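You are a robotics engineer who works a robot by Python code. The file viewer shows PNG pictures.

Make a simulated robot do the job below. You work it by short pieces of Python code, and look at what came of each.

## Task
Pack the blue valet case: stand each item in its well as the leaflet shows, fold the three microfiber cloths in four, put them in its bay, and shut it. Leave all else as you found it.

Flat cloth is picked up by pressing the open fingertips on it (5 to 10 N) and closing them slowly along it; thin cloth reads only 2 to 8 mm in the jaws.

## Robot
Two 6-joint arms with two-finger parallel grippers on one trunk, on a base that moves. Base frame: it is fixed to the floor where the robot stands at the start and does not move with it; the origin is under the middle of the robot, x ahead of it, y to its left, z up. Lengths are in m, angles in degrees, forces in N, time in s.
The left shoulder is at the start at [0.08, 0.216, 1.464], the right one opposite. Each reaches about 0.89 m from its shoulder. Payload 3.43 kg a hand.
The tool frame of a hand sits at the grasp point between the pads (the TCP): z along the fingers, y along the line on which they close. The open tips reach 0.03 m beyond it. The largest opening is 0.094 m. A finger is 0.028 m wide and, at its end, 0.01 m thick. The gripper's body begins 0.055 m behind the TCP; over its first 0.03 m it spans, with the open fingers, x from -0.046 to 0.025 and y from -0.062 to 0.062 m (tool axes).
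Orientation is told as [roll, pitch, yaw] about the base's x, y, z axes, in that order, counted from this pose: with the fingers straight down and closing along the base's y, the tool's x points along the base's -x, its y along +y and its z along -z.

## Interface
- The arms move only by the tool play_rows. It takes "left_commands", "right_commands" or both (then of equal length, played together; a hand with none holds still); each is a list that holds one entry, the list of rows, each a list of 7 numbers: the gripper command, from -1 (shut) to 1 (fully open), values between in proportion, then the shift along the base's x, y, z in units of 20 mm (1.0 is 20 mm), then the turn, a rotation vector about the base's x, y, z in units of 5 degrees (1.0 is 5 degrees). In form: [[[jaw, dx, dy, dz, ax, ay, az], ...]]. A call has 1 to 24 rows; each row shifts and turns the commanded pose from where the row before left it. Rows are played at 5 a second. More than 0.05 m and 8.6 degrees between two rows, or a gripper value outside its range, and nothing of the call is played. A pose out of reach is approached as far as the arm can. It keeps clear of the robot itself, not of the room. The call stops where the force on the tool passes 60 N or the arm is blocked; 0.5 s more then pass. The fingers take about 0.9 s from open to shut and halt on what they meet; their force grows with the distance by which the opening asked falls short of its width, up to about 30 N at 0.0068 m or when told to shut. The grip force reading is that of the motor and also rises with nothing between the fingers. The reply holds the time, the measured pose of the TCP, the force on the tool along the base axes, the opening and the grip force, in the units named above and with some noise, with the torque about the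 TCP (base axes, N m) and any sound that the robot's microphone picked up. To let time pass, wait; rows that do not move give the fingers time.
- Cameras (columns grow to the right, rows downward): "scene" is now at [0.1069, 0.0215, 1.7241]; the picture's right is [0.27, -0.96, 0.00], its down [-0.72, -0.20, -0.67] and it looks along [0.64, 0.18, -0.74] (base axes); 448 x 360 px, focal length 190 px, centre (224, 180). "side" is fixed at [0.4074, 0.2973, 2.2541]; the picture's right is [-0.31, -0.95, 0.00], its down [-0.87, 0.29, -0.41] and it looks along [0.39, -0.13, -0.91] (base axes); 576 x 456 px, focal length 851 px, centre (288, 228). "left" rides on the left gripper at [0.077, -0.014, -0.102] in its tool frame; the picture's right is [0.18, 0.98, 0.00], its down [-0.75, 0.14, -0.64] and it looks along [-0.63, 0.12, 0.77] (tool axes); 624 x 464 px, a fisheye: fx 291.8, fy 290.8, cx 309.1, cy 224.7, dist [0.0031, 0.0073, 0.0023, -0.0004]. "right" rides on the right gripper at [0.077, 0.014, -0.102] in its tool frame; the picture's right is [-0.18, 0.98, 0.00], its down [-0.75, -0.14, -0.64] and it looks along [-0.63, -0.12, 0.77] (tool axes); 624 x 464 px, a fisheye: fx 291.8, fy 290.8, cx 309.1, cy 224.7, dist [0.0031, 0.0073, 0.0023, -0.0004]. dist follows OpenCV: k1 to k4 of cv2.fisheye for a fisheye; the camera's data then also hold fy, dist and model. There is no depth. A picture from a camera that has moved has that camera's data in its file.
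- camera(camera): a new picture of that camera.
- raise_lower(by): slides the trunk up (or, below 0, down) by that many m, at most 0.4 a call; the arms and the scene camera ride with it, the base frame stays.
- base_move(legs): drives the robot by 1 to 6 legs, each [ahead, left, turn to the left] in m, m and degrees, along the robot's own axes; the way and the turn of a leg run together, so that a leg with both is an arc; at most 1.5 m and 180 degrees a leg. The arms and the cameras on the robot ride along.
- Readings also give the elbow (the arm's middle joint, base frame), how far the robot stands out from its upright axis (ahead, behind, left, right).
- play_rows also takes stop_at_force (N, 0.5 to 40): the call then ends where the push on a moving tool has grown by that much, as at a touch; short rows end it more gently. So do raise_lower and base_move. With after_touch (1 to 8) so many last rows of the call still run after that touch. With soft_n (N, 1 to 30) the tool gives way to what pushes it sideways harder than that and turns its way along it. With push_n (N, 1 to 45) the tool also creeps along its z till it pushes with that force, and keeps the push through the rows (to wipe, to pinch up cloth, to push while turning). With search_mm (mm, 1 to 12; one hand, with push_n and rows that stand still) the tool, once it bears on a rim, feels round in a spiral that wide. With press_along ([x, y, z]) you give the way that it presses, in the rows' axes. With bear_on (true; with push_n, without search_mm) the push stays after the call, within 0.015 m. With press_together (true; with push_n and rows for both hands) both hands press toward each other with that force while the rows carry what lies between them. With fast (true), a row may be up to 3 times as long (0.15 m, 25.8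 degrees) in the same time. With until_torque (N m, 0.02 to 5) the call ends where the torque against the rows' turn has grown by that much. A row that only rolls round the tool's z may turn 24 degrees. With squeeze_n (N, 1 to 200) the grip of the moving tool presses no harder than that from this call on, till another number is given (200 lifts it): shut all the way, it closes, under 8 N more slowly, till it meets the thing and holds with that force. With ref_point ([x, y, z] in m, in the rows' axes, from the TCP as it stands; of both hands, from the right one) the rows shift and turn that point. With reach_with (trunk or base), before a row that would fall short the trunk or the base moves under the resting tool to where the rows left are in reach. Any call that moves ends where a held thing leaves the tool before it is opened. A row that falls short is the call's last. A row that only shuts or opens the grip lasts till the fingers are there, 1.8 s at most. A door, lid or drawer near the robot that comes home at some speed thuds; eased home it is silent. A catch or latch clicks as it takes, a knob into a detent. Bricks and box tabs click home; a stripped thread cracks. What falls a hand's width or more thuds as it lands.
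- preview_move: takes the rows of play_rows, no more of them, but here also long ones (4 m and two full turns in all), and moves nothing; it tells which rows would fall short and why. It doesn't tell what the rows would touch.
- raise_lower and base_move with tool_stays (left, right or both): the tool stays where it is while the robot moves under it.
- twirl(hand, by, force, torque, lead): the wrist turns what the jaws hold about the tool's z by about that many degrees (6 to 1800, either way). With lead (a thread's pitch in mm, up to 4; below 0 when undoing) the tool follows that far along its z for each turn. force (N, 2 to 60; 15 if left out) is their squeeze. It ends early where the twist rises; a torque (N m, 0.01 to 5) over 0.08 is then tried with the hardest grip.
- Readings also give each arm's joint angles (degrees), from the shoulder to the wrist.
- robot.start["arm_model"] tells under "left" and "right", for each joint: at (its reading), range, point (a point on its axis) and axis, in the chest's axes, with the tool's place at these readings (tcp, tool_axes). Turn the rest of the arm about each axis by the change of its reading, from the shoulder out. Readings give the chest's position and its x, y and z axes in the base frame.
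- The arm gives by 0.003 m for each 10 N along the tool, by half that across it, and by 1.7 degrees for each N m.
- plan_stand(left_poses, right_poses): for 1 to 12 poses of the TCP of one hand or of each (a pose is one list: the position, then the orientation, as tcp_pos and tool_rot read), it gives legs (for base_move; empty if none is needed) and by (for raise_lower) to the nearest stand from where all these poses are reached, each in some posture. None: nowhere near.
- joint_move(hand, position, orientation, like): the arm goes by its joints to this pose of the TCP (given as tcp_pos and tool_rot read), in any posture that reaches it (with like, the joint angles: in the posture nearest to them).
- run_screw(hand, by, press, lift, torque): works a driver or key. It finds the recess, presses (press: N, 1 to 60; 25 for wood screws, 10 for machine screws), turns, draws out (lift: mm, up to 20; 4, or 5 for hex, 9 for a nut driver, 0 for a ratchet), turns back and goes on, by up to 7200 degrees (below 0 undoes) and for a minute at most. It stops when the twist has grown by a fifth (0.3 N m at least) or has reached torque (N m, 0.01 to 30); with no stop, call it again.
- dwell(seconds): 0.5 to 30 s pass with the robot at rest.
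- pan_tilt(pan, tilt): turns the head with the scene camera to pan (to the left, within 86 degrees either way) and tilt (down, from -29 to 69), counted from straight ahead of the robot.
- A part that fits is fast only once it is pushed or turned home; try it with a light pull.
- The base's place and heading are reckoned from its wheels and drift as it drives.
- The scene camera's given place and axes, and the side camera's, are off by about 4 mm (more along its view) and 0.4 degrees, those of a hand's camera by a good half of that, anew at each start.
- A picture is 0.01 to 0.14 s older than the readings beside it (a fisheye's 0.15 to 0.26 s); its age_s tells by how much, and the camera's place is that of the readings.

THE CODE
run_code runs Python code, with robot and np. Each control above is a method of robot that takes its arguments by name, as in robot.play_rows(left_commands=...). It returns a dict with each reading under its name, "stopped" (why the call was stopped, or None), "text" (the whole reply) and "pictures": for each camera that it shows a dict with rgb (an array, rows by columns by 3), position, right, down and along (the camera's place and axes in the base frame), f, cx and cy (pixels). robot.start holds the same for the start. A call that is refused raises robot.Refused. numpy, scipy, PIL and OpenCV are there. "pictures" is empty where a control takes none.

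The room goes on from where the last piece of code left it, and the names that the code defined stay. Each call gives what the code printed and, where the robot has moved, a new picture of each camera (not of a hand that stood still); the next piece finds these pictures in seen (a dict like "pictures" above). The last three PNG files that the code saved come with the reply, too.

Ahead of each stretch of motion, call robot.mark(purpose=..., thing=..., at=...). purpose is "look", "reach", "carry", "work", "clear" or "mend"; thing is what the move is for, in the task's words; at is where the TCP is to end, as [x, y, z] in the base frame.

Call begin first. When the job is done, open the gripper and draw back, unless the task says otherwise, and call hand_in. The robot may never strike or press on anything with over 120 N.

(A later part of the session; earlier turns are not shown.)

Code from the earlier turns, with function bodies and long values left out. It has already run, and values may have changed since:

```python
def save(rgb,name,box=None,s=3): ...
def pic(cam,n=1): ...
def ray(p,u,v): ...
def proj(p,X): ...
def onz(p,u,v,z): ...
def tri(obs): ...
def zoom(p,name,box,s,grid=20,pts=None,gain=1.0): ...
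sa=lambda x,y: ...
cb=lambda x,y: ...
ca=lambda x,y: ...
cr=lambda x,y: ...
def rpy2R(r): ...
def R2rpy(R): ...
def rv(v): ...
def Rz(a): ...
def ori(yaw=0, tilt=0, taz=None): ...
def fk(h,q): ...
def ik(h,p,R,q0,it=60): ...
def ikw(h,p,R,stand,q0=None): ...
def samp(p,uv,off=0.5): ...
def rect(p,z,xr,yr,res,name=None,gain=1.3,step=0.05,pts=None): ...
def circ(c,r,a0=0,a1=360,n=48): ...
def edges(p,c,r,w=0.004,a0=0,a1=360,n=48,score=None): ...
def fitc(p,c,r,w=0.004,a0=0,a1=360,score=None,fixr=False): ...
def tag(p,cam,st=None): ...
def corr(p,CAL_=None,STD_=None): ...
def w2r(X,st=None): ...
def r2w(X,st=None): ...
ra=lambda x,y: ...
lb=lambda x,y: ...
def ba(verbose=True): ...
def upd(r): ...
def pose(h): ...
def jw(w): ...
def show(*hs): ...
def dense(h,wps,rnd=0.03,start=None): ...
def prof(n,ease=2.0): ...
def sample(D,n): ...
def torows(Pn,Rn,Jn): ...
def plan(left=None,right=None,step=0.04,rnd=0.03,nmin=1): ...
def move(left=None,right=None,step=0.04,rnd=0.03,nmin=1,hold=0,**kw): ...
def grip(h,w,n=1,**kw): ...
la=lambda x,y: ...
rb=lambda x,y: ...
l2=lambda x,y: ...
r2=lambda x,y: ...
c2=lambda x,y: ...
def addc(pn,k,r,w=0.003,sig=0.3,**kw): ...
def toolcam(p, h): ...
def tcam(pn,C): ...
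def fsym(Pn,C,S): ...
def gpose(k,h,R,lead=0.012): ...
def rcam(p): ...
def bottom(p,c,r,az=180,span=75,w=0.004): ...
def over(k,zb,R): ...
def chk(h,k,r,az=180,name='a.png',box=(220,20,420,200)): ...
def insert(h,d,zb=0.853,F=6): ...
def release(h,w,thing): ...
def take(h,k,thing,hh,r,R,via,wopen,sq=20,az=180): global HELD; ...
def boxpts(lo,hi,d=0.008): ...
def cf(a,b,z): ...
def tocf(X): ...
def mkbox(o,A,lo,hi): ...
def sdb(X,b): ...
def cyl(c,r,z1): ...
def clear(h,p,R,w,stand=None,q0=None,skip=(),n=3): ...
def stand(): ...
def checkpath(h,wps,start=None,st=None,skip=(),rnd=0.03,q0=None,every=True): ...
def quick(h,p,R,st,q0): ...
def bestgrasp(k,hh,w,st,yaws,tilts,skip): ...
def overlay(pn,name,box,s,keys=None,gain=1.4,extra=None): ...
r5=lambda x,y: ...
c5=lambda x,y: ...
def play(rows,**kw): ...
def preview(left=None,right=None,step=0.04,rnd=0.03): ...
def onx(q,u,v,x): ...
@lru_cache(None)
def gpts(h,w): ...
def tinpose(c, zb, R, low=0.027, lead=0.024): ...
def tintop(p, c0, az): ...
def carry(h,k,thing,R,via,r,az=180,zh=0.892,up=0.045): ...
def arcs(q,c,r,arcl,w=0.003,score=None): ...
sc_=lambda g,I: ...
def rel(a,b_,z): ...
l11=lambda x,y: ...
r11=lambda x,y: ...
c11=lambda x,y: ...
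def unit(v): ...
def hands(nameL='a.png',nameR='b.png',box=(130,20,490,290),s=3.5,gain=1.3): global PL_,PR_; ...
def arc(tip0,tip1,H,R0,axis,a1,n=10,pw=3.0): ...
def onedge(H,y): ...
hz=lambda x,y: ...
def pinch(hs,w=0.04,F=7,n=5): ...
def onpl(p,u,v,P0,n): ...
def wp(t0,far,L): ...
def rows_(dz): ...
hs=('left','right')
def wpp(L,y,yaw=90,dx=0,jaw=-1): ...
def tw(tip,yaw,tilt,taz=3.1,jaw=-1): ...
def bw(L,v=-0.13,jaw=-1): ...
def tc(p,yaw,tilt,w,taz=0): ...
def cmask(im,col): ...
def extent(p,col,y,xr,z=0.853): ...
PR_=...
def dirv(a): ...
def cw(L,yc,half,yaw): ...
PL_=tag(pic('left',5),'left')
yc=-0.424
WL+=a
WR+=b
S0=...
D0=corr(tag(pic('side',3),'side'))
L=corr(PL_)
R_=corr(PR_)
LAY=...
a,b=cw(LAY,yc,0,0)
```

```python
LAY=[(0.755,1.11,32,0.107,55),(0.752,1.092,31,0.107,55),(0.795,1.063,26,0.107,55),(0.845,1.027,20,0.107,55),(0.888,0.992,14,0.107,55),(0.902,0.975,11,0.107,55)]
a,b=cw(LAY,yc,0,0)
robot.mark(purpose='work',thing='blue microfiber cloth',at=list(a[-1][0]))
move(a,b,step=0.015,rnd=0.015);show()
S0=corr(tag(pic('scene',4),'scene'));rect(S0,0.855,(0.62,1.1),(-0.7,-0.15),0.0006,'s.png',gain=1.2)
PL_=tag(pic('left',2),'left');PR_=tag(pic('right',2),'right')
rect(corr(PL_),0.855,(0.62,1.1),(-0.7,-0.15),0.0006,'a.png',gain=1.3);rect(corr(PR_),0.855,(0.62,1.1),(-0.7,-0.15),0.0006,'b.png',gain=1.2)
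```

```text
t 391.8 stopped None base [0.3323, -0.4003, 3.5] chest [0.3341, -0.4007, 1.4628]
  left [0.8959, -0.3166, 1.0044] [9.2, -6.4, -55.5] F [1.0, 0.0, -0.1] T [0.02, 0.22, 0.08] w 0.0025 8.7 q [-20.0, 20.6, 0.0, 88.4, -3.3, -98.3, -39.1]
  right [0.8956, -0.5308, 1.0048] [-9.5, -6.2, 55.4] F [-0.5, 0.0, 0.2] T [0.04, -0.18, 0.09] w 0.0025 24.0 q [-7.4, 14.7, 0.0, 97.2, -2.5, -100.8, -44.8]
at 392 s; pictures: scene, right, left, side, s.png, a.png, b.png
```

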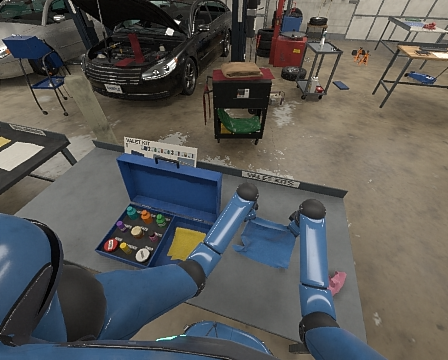

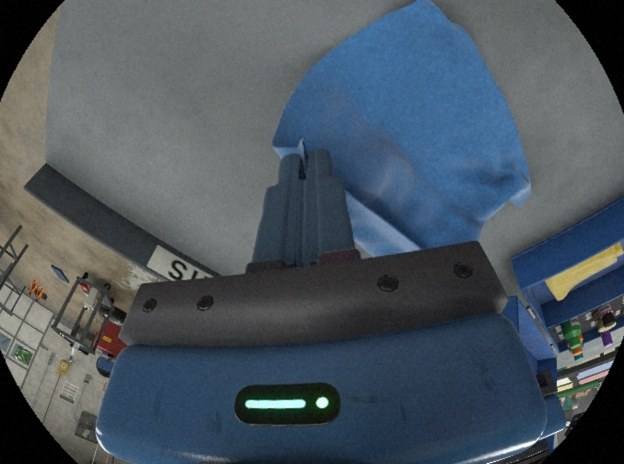

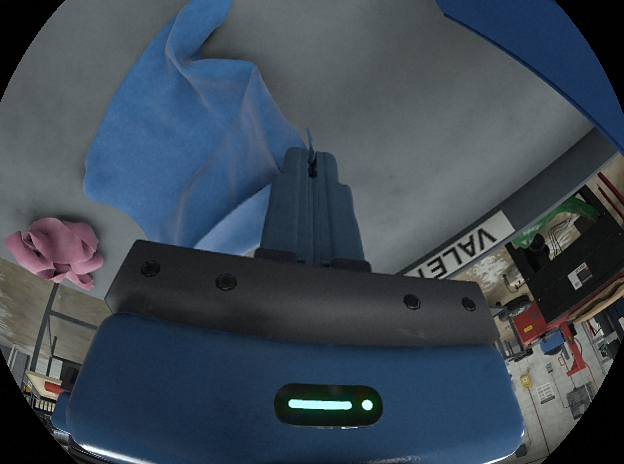

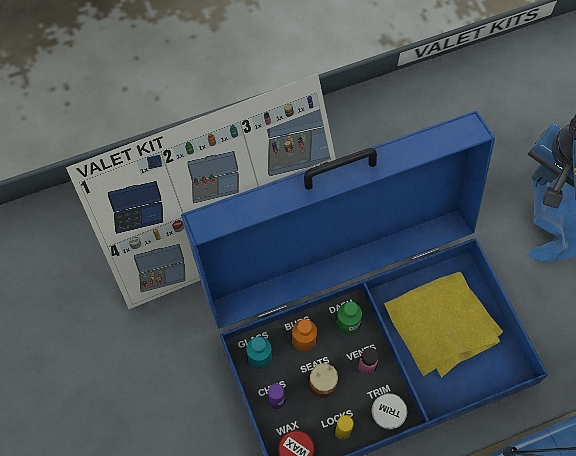

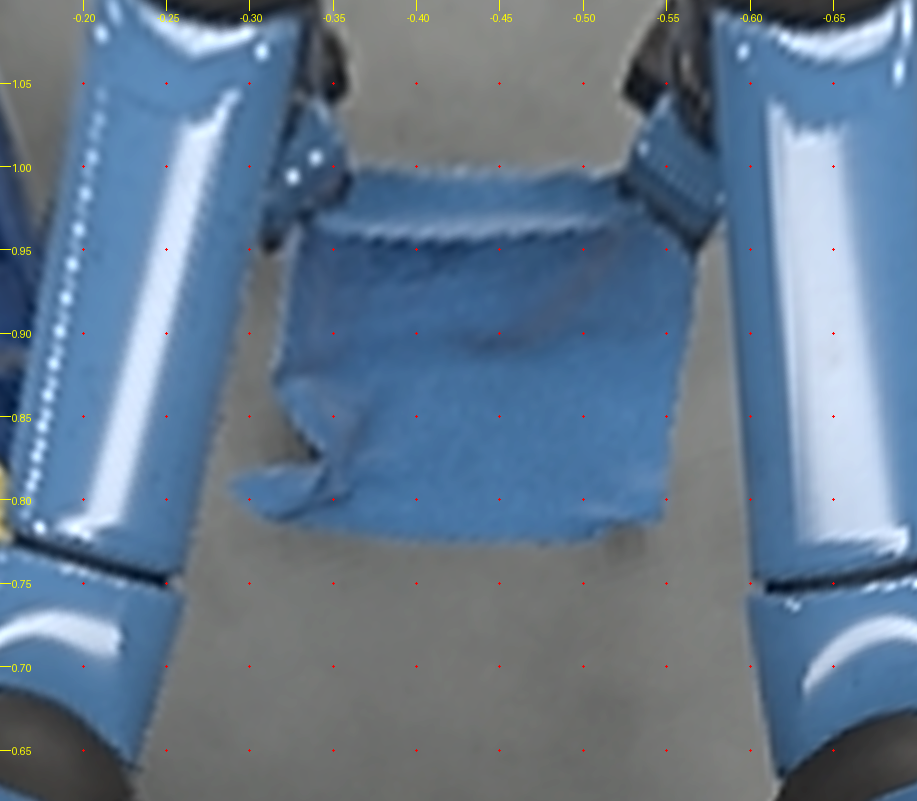

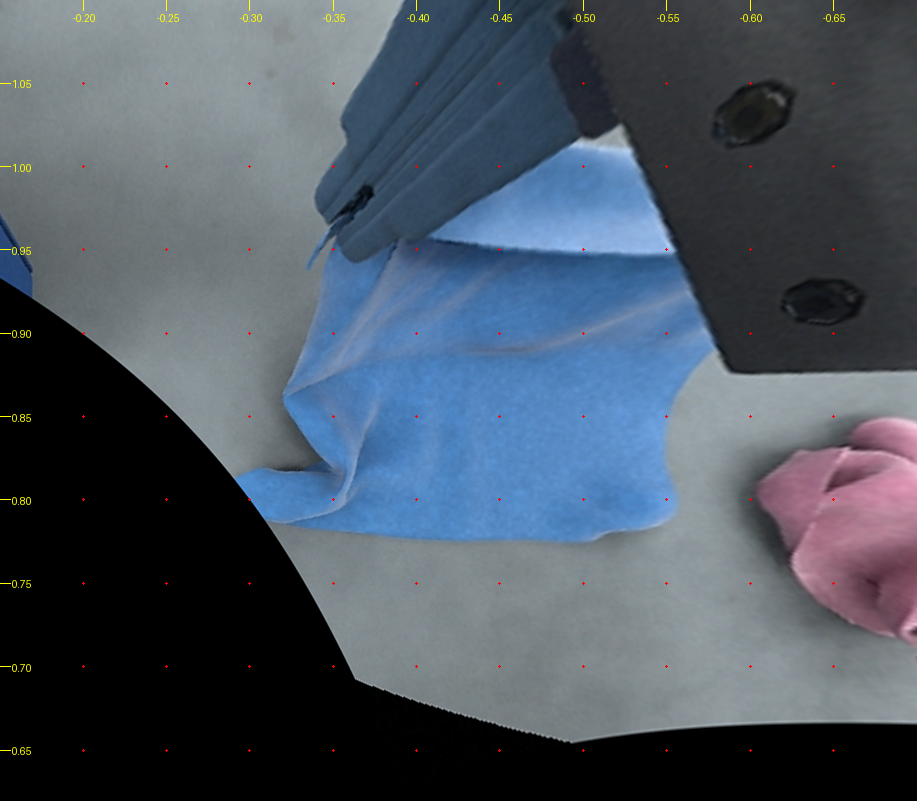

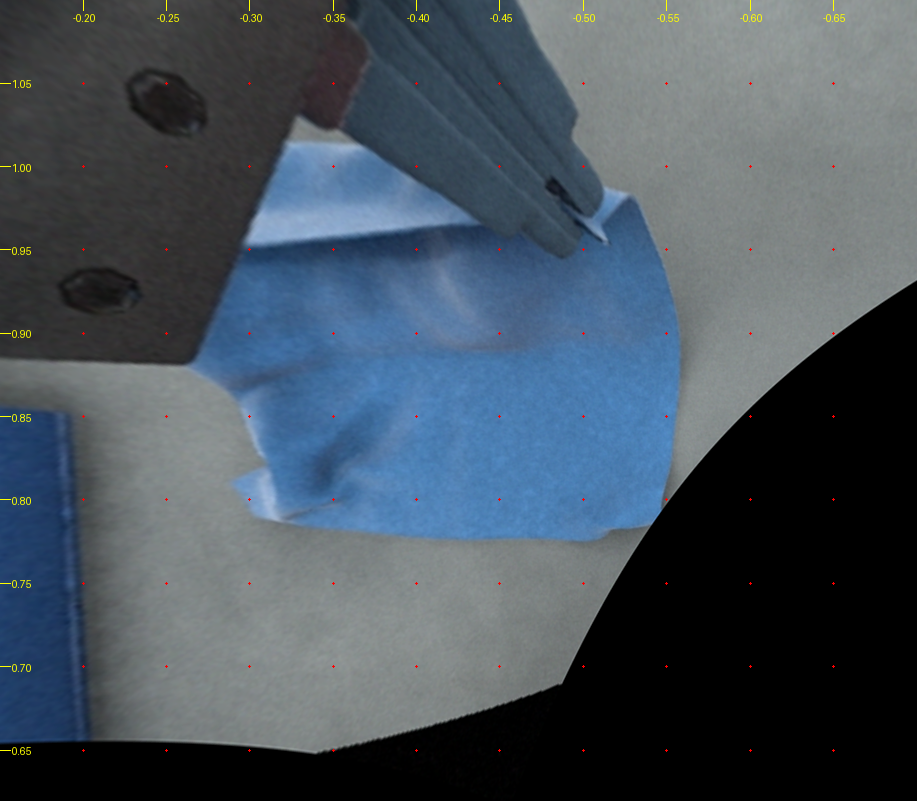

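```python
D0=corr(tag(pic('side',4),'side'))
zoom(D0,'d.png',(516,180,576,275),10,gain=1.5)
zoom(PL_,'a.png',(110,0,300,170),5,gain=1.5);zoom(PR_,'b.png',(440,120,550,250),7,gain=1.2)
```

```text
at 392 s; pictures: d.png, a.png, b.png
```

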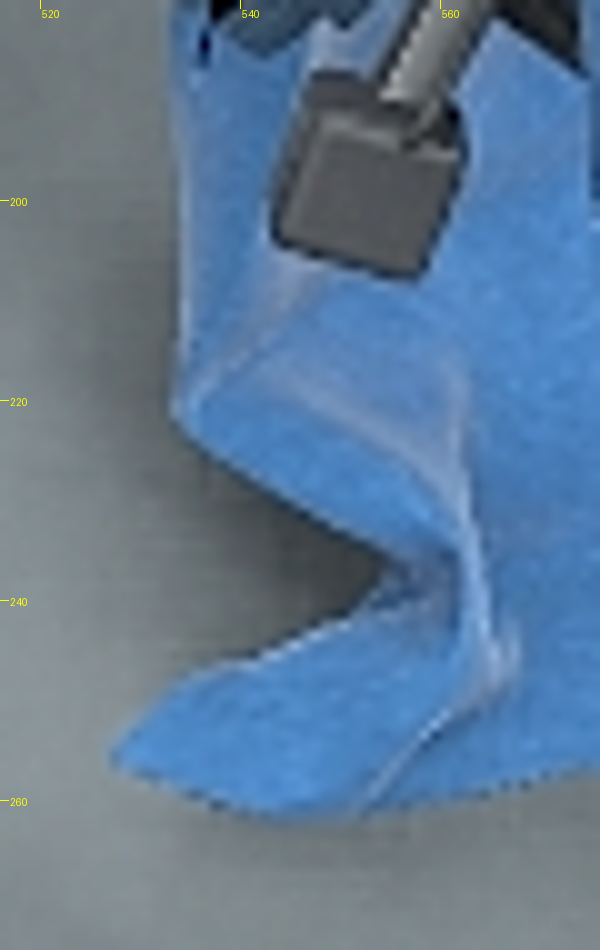

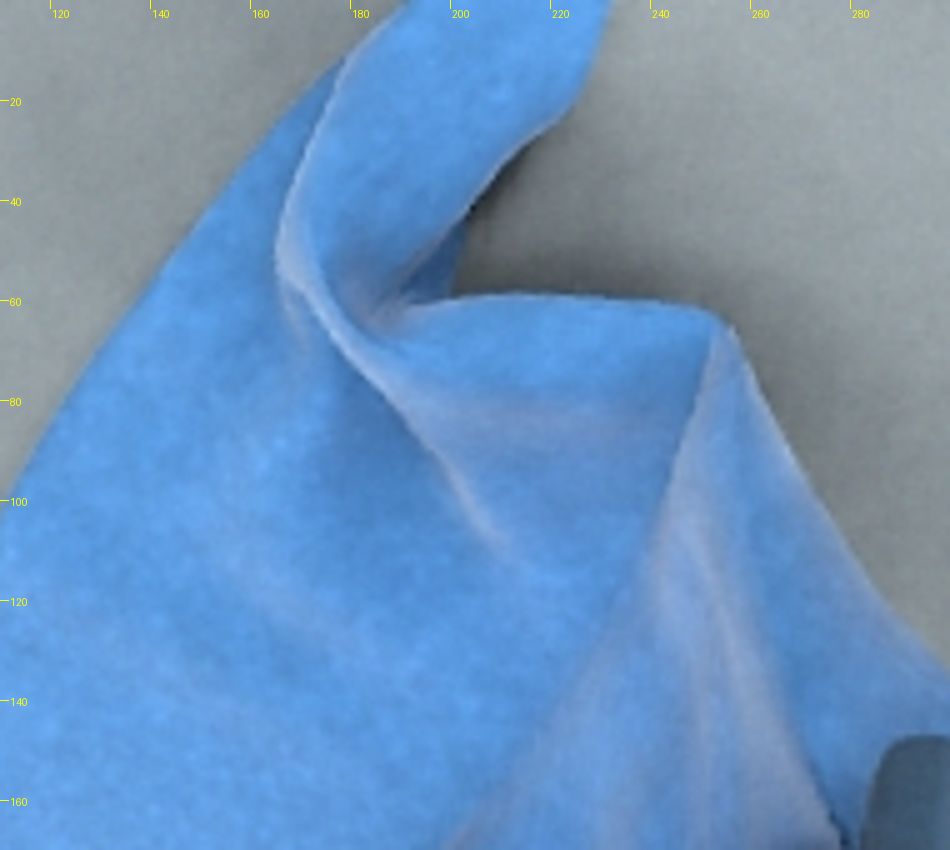

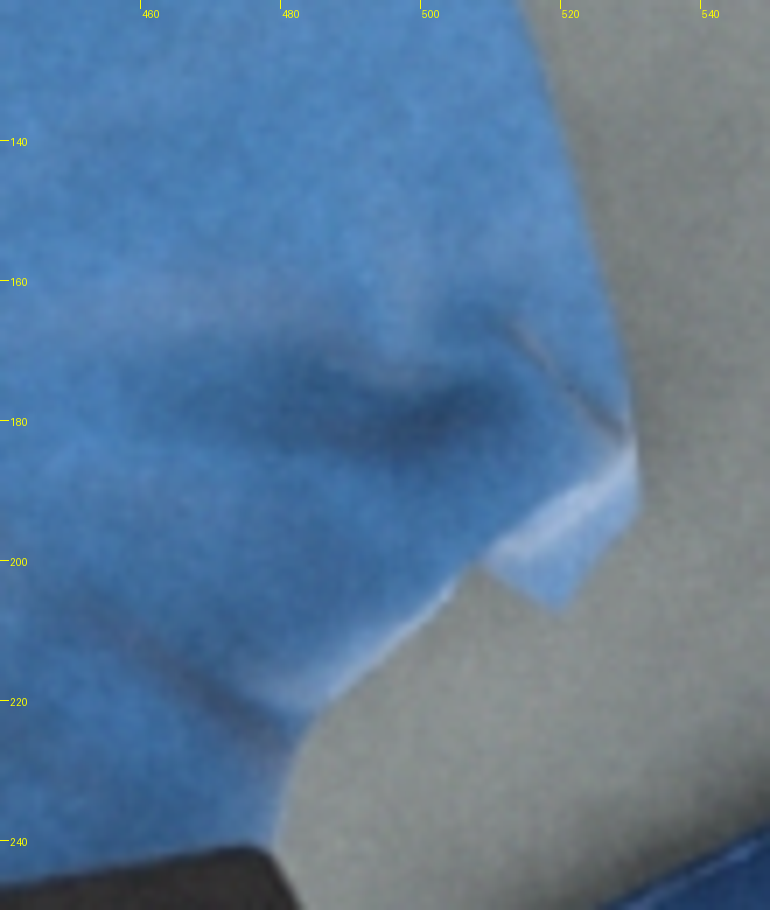

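```python
a,b=cw([(0.93,0.975,16,0.107,55),(0.958,0.972,22,0.107,55)],yc,0,0)
if preview(a,b,step=0.015):
    robot.mark(purpose='work',thing='blue microfiber cloth',at=list(a[-1][0]))
    move(a,b,step=0.015,rnd=0.015);show()
    S0=corr(tag(pic('scene',4),'scene'));rect(S0,0.855,(0.66,1.1),(-0.7,-0.15),0.0006,'s.png',gain=1.2)
    PL_=tag(pic('left',2),'left');PR_=tag(pic('right',2),'right')
    rect(corr(PL_),0.855,(0.66,1.1),(-0.7,-0.15),0.0006,'a.png',gain=1.3)
    D0=corr(tag(pic('side',4),'side'));zoom(D0,'d.png',(500,150,576,275),7,gain=1.5)
```

```text
every row is in reach
t 393.5 stopped None base [0.3323, -0.4003, 3.5] chest [0.3346, -0.4006, 1.4628]
  left [0.9476, -0.3174, 1.0003] [17.9, -12.1, -56.9] F [0.6, -1.1, -1.0] T [0.17, 0.14, 0.21] w 0.0025 8.4 q [-19.6, 22.7, 0.0, 82.6, -5.9, -84.7, -39.3]
  right [0.9474, -0.5313, 0.9999] [-18.2, -12.4, 57.2] F [-2.8, -0.7, 0.0] T [0.06, -0.37, 0.07] w 0.0025 23.3 q [-6.8, 16.4, 0.0, 92.0, -3.7, -86.7, -45.5]
at 394 s; pictures: scene, right, left, side, s.png, a.png, d.png
```

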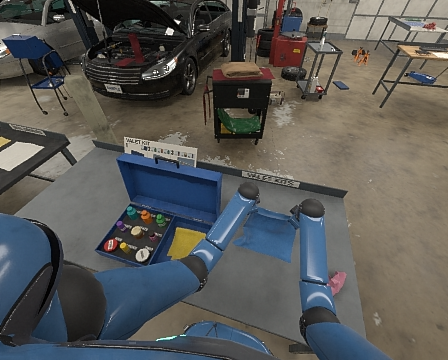

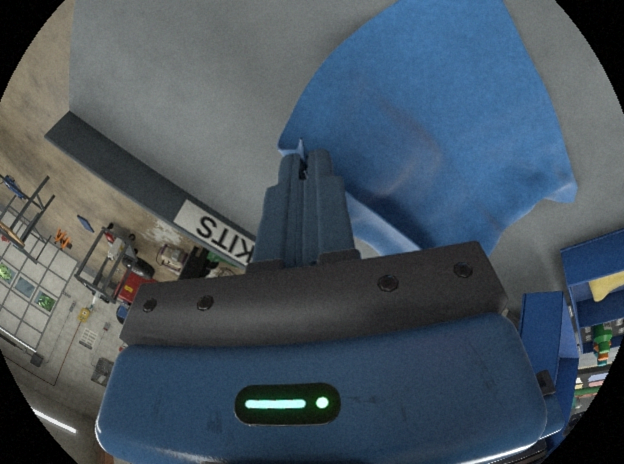

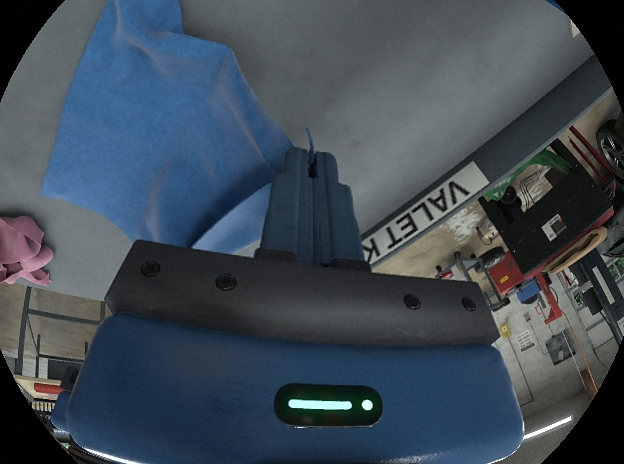

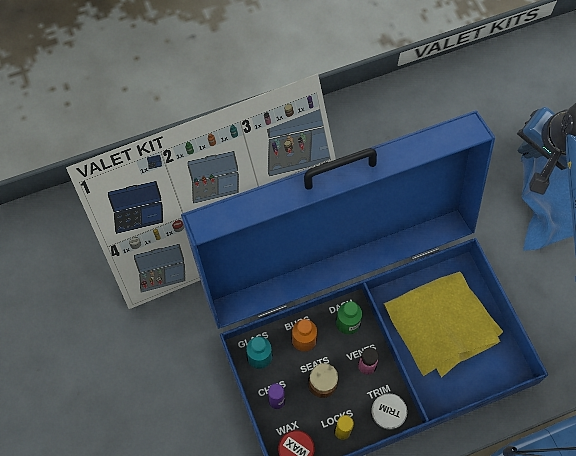

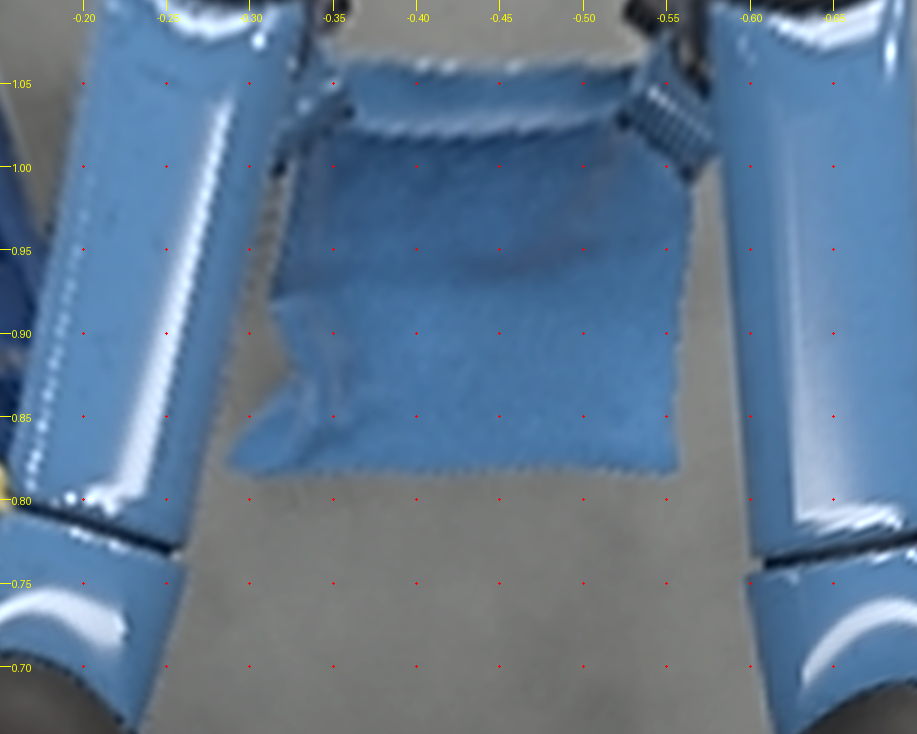

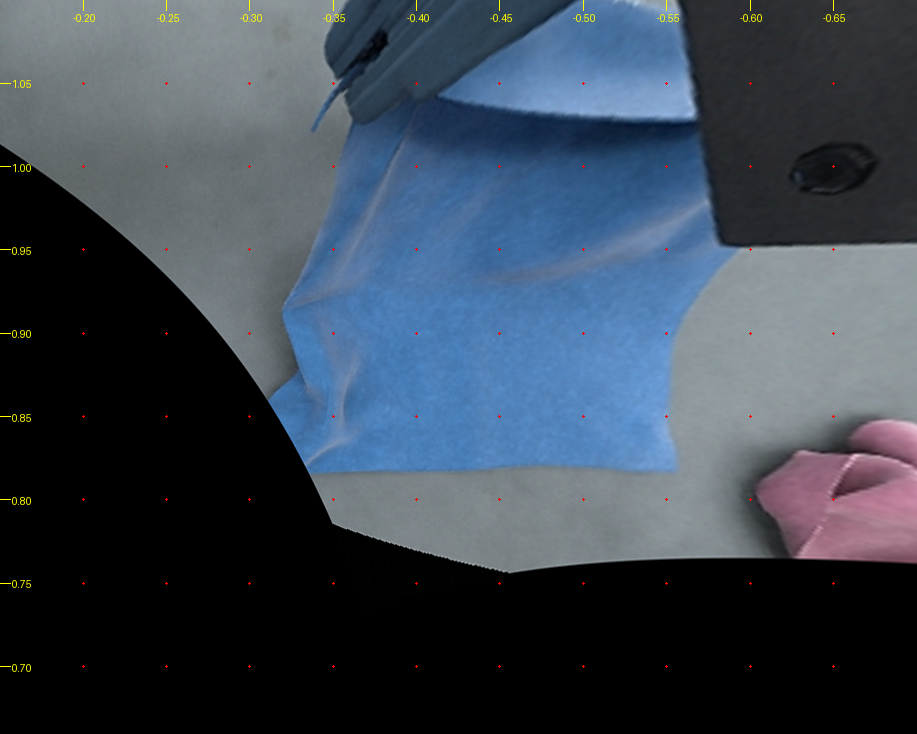

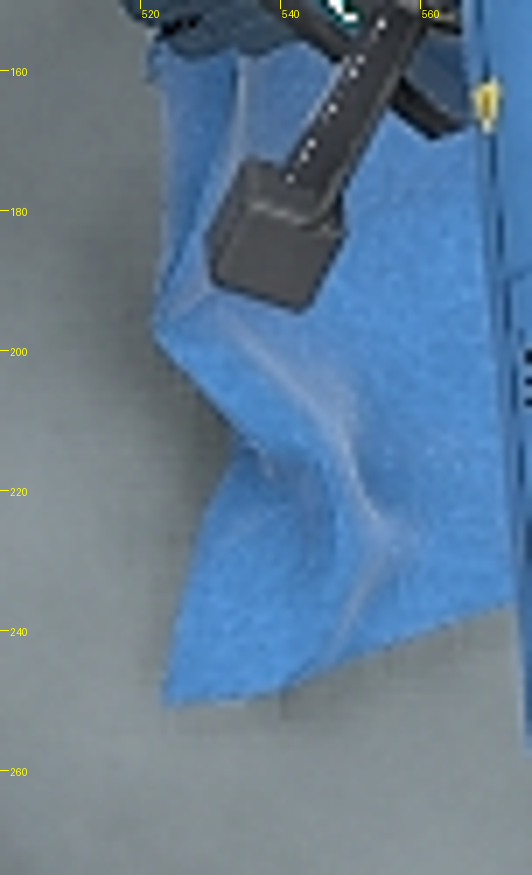

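```python
yc=-0.4225
a,b=cw([(0.942,0.948,17,0.107,53),(0.908,0.918,10,0.108,50),(0.872,0.890,4,0.109,47),(0.842,0.868,0,0.110,45)],yc,0,0)
if preview(a,b,step=0.015):
    robot.mark(purpose='work',thing='blue microfiber cloth',at=list(a[-1][0]))
    move(a,b,step=0.013,rnd=0.015);show()
    S0=corr(tag(pic('scene',4),'scene'));rect(S0,0.86,(0.70,1.1),(-0.7,-0.15),0.0006,'s.png',gain=1.2)
    hands(box=(60,0,560,330),s=2)
```

```text
every row is in reach
t 396.8 stopped None base [0.3323, -0.4003, 3.5] chest [0.3344, -0.4008, 1.4628]
  left [0.8416, -0.3126, 0.8976] [0.3, -0.2, -45.4] F [1.9, -1.0, 0.2] T [-0.17, 0.4, 0.08] w 0.0025 8.8 q [-20.1, 16.7, 0.0, 75.8, -0.2, -92.1, -28.6]
  right [0.8418, -0.5321, 0.8981] [0.0, 0.1, 45.0] F [-0.3, -0.2, -0.4] T [0.25, -0.03, 0.09] w 0.0025 23.2 q [-7.5, 10.6, 0.0, 84.2, -0.1, -94.9, -34.1]
at 397 s; pictures: scene, right, left, side, s.png, a.png, b.png
```

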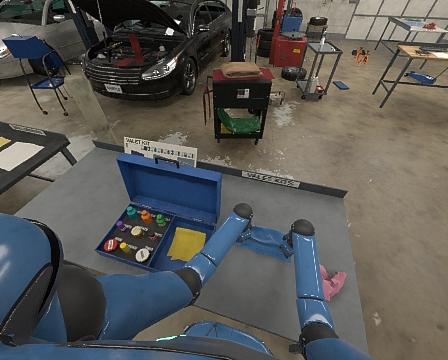

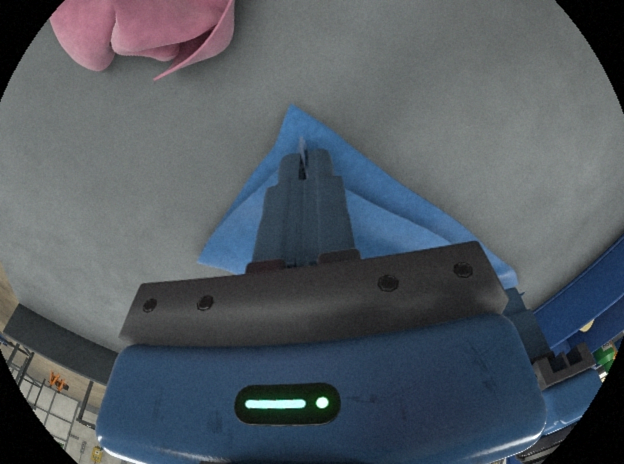

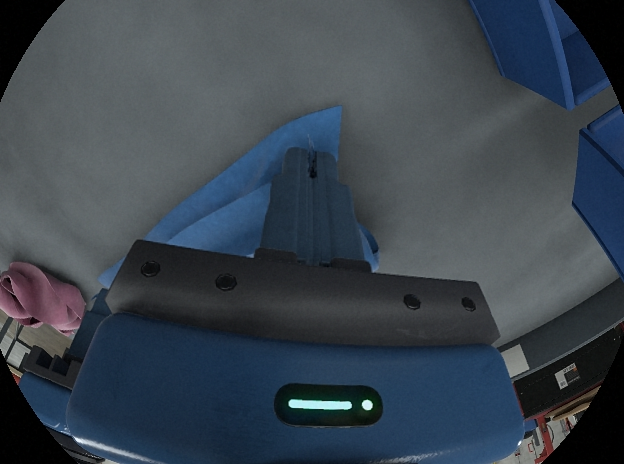

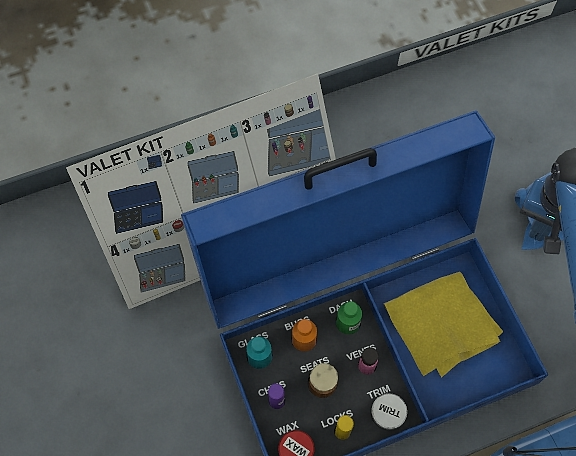

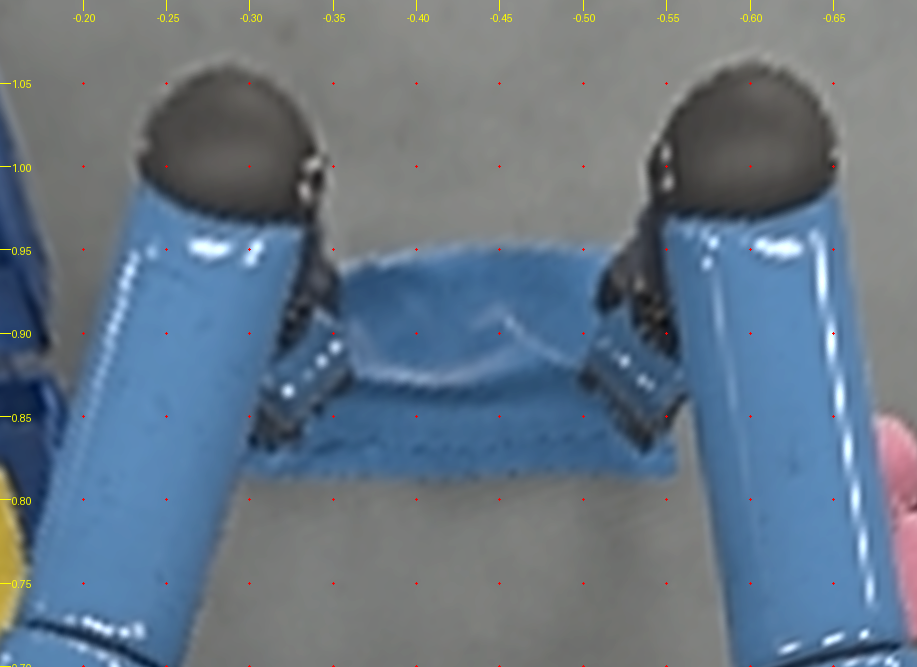

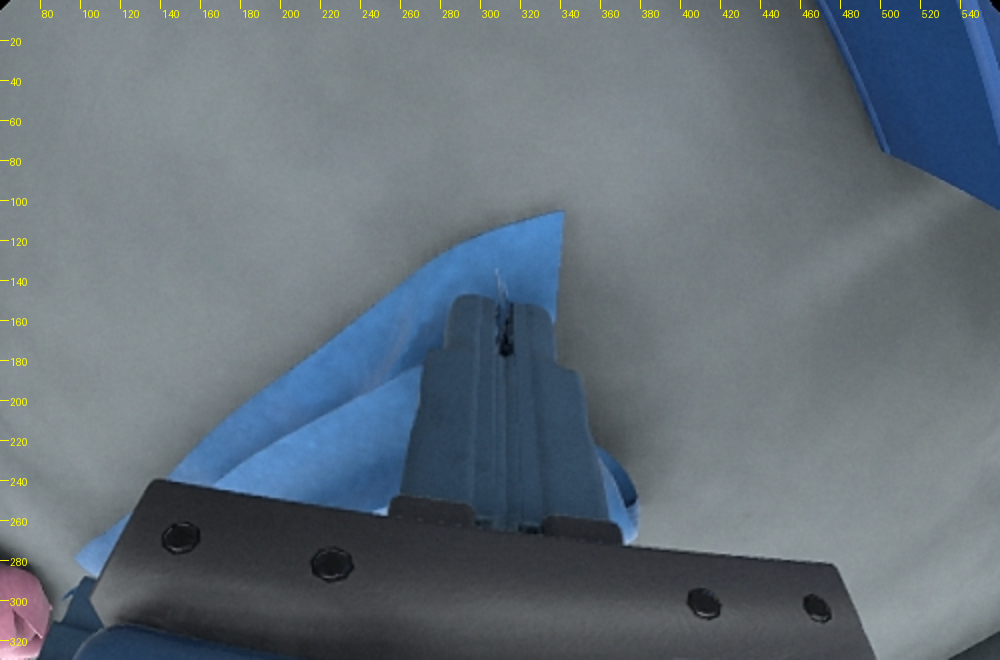

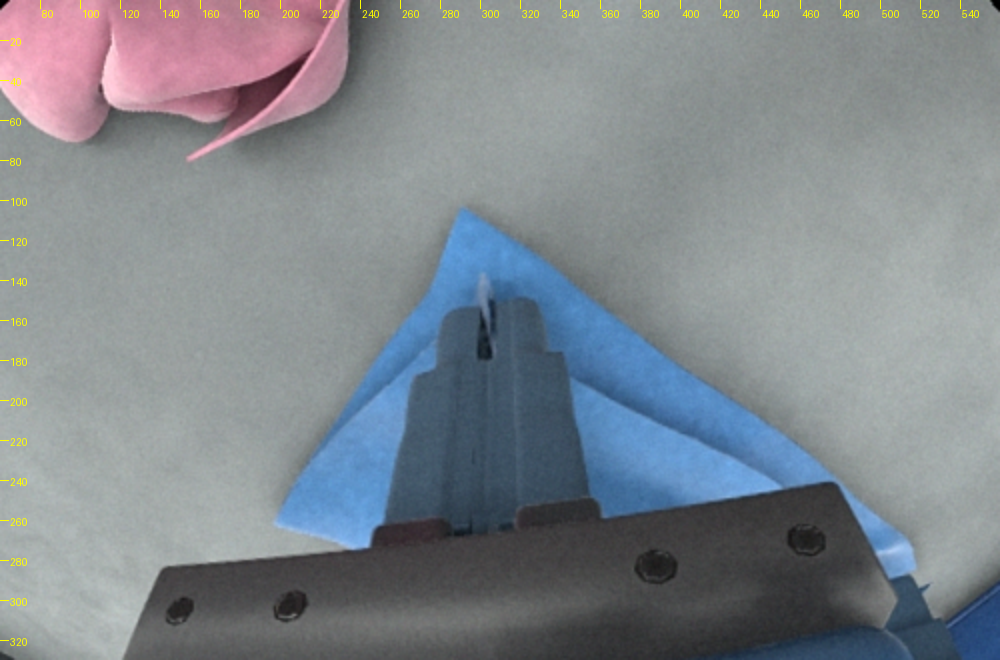

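```python
a,b=cw([(0.828,0.864,0,0.110,45)],yc,0,0)
robot.mark(purpose='work',thing='blue microfiber cloth',at=list(a[-1][0]))
move(a,b,step=0.008,rnd=0.01)
robot.mark(purpose='clear',thing='blue microfiber cloth',at=[0.83,-0.32,0.95])
play({h:[[jw(0.018),0,0,0,0,0,0]] for h in hs})
WL=[tc((0.824,-0.308,0.915),-45,0,0.02),tc((0.835,-0.335,0.965),-30,0,0.04),tc((0.865,-0.385,0.975),-10,0,0.056)]
WR=[tc((0.824,-0.537,0.915),45,0,0.02),tc((0.815,-0.575,0.965),40,0,0.03),tc((0.80,-0.66,1.0),25,0,0.04)]
if preview(WL,WR):
    move(WL,WR,step=0.025);show()
    S0=corr(tag(pic('scene',4),'scene'));rect(S0,0.86,(0.70,1.1),(-0.7,-0.15),0.0006,'s.png',gain=1.2)
    PL_=tag(pic('left',2),'left');PR_=tag(pic('right',2),'right')
    rect(corr(PL_),0.86,(0.70,1.1),(-0.7,-0.15),0.0006,'a.png',gain=1.3);rect(corr(PR_),0.86,(0.70,1.1),(-0.7,-0.15),0.0006,'b.png',gain=1.2)
```

```text
every row is in reach
t 401.3 stopped None base [0.3323, -0.4003, 3.5] chest [0.3342, -0.4006, 1.4628]
  left [0.8644, -0.3854, 0.975] [0.2, 0.2, -10.1] F [1.5, -0.3, 0.3] T [0.19, 0.31, 0.02] w 0.0555 0.0 q [-27.3, 25.4, 0.0, 76.5, -0.2, -102.1, 13.8]
  right [0.8006, -0.6601, 0.9999] [0.1, 0.0, 24.8] F [-0.2, 0.5, -0.1] T [-0.08, -0.01, 0.03] w 0.0405 0.1 q [10.8, 5.8, 0.0, 108.9, 0.1, -114.8, -32.2]
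at 401 s; pictures: scene, right, left, side, s.png, a.png, b.png
```

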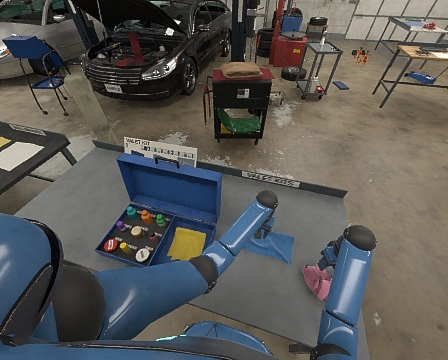

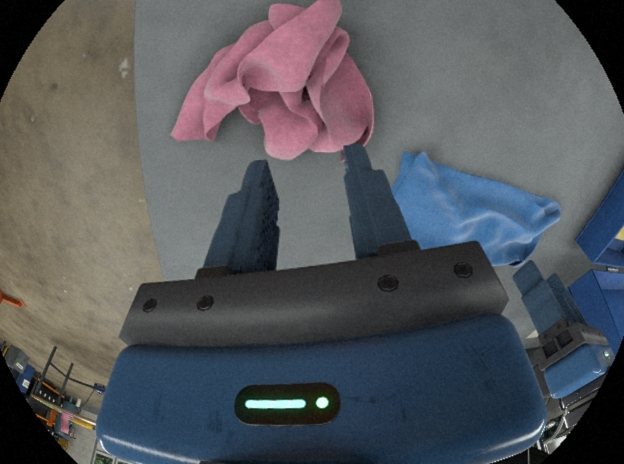

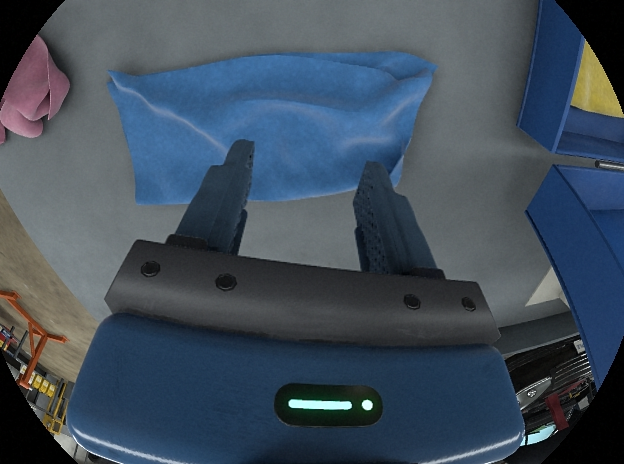

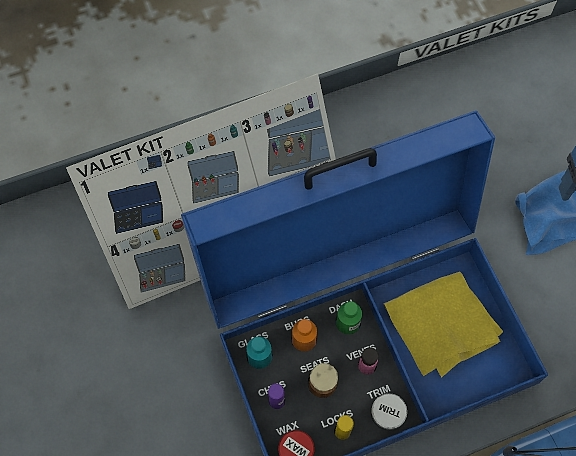

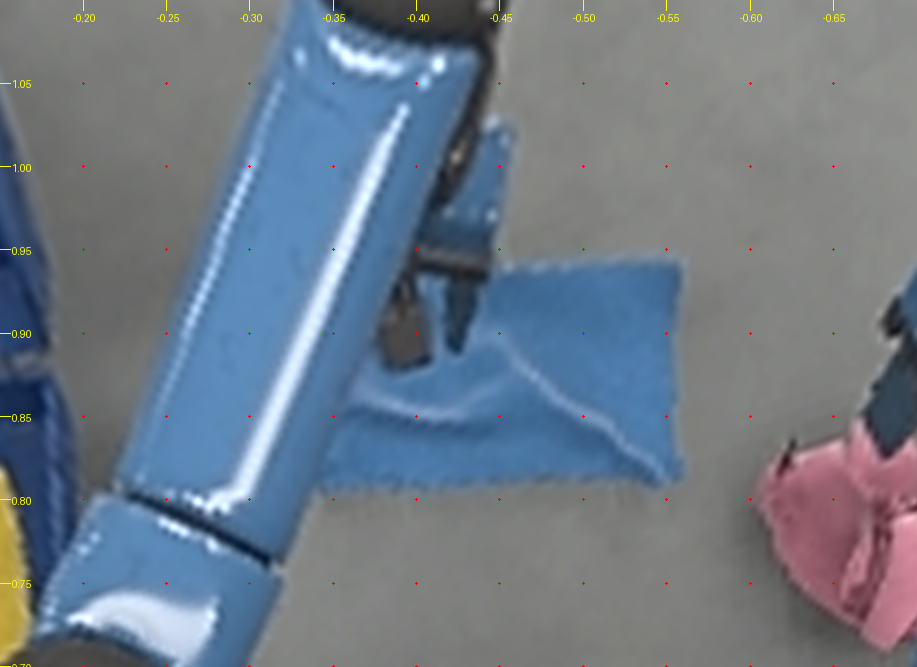

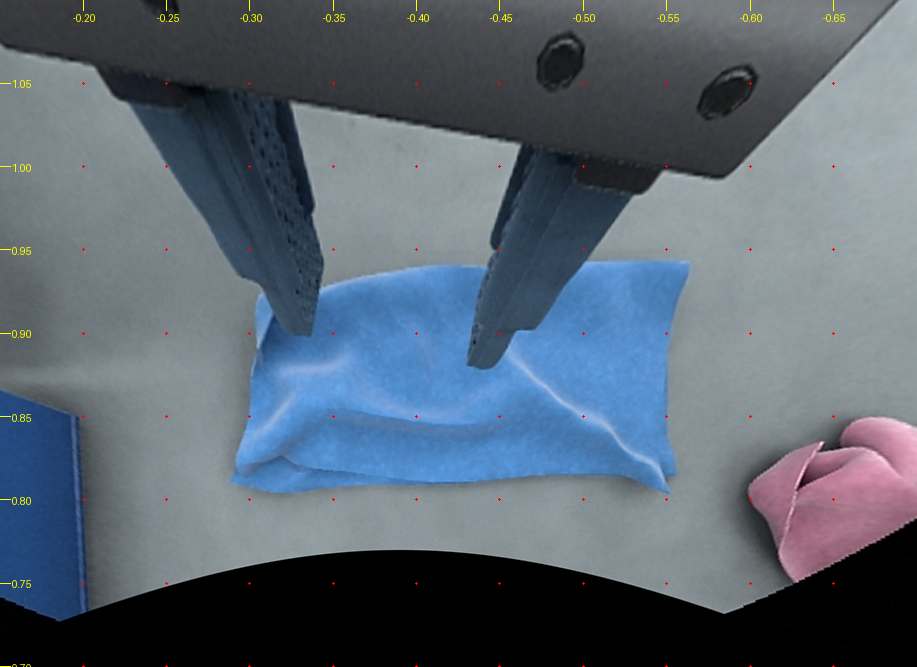

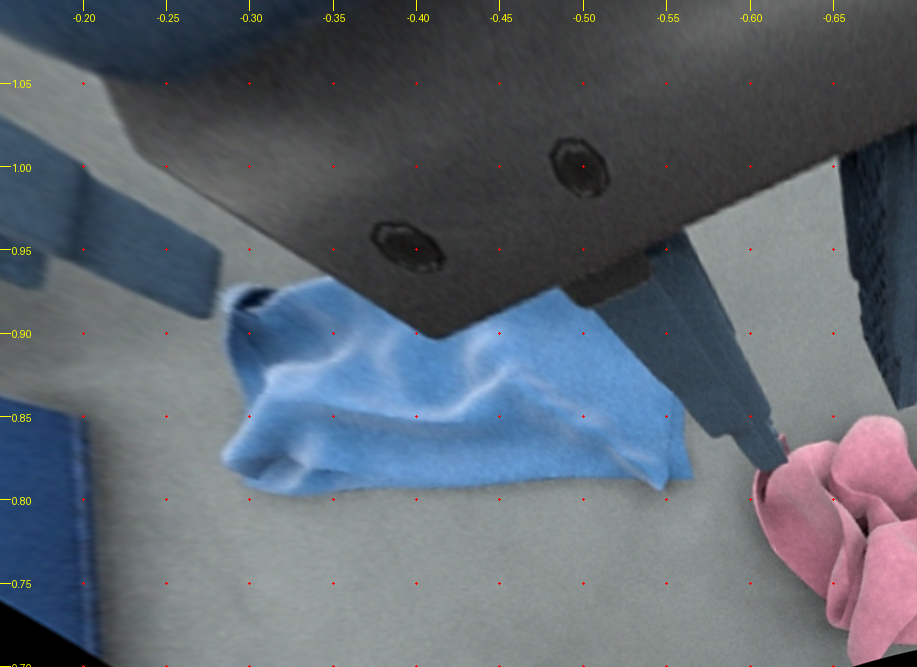

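```python
PK4=PR_
tgt=np.array([0.876,-0.425,0.888])
WL=[tc((0.875,-0.42,0.93),1,0,0.058),tc(tgt,2.5,0,0.058)]
if preview(WL):
    robot.mark(purpose='reach',thing='blue microfiber cloth',at=list(tgt))
    move(WL,step=0.025)
    r=play({'left':[[jw(0.058),0,0,0,0,0,0]]*4},push_n=8);show('left')
    PL_=tag(pic('left',2),'left');zoom(PL_,'a.png',(100,20,520,300),2.6,gain=1.3)
```

```text
every row is in reach
t 404.4 stopped None base [0.3323, -0.4003, 3.5] chest [0.3337, -0.4007, 1.4629]
  left [0.8764, -0.425, 0.8815] [-0.2, 0.1, 2.7] F [1.5, -1.3, 5.1] T [0.5, 0.38, 0.01] w 0.0575 0.3 q [-30.5, 33.0, 0.0, 46.9, 0.2, -79.8, 29.7]
at 404 s; pictures: scene, left, side, a.png
```

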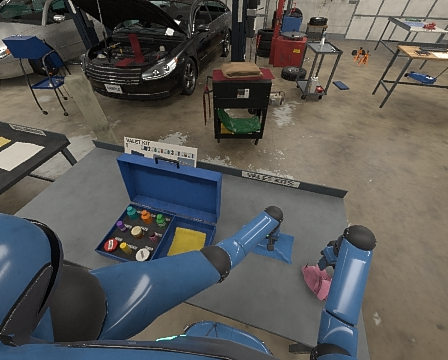

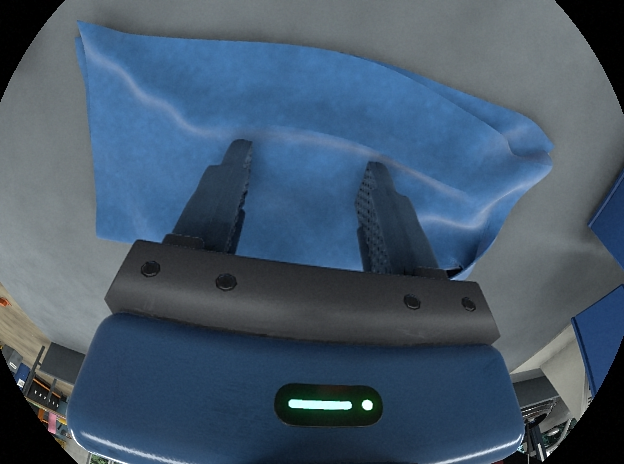

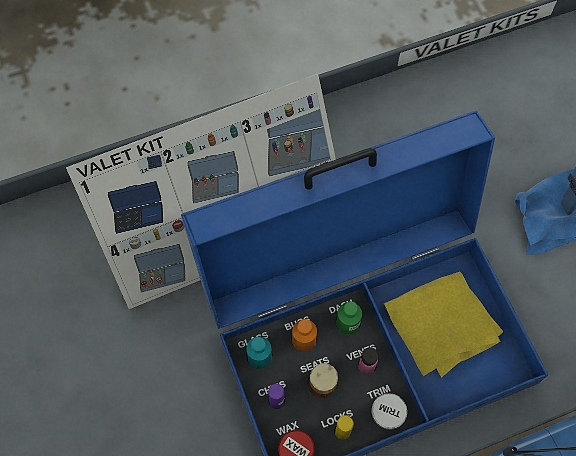

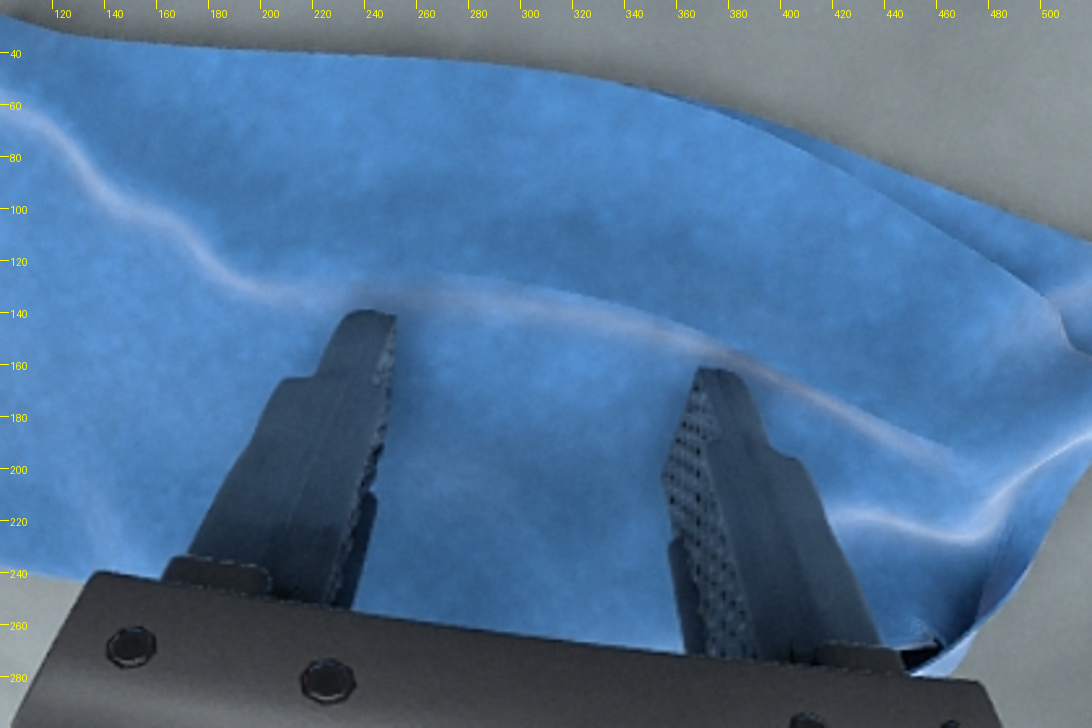

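```python
r=play({'left':[[jw(w),0,0,0,0,0,0] for w in (0.046,0.034,0.022)]});show('left')
PL_=tag(pic('left',2),'left');zoom(PL_,'a.png',(100,20,520,300),2.6,gain=1.3)
r=play({'left':[[-1,0,0,0,0,0,0]]*2});show('left')
PL_=tag(pic('left',2),'left');zoom(PL_,'b.png',(100,20,520,300),2.6,gain=1.3)
```

```text
t 410.9 stopped None base [0.3323, -0.4003, 3.5] chest [0.3339, -0.4009, 1.4628]
  left [0.8766, -0.4249, 0.8815] [0.0, -0.1, 2.6] F [2.0, -3.3, 4.0] T [0.53, 0.3, -0.03] w 0.0225 1.3 q [-30.5, 32.9, 0.0, 47.1, 0.0, -79.8, 29.8]
t 412.7 stopped None base [0.3324, -0.4003, 3.5] chest [0.334, -0.4007, 1.4628]
  left [0.8763, -0.4252, 0.8815] [-0.2, -0.3, 2.6] F [3.0, -0.8, 3.0] T [0.14, 0.44, -0.04] w 0.0032 30.3 q [-30.6, 32.6, 0.0, 47.5, 0.0, -79.8, 29.8]
at 413 s; pictures: scene, left, side, a.png, b.png
```

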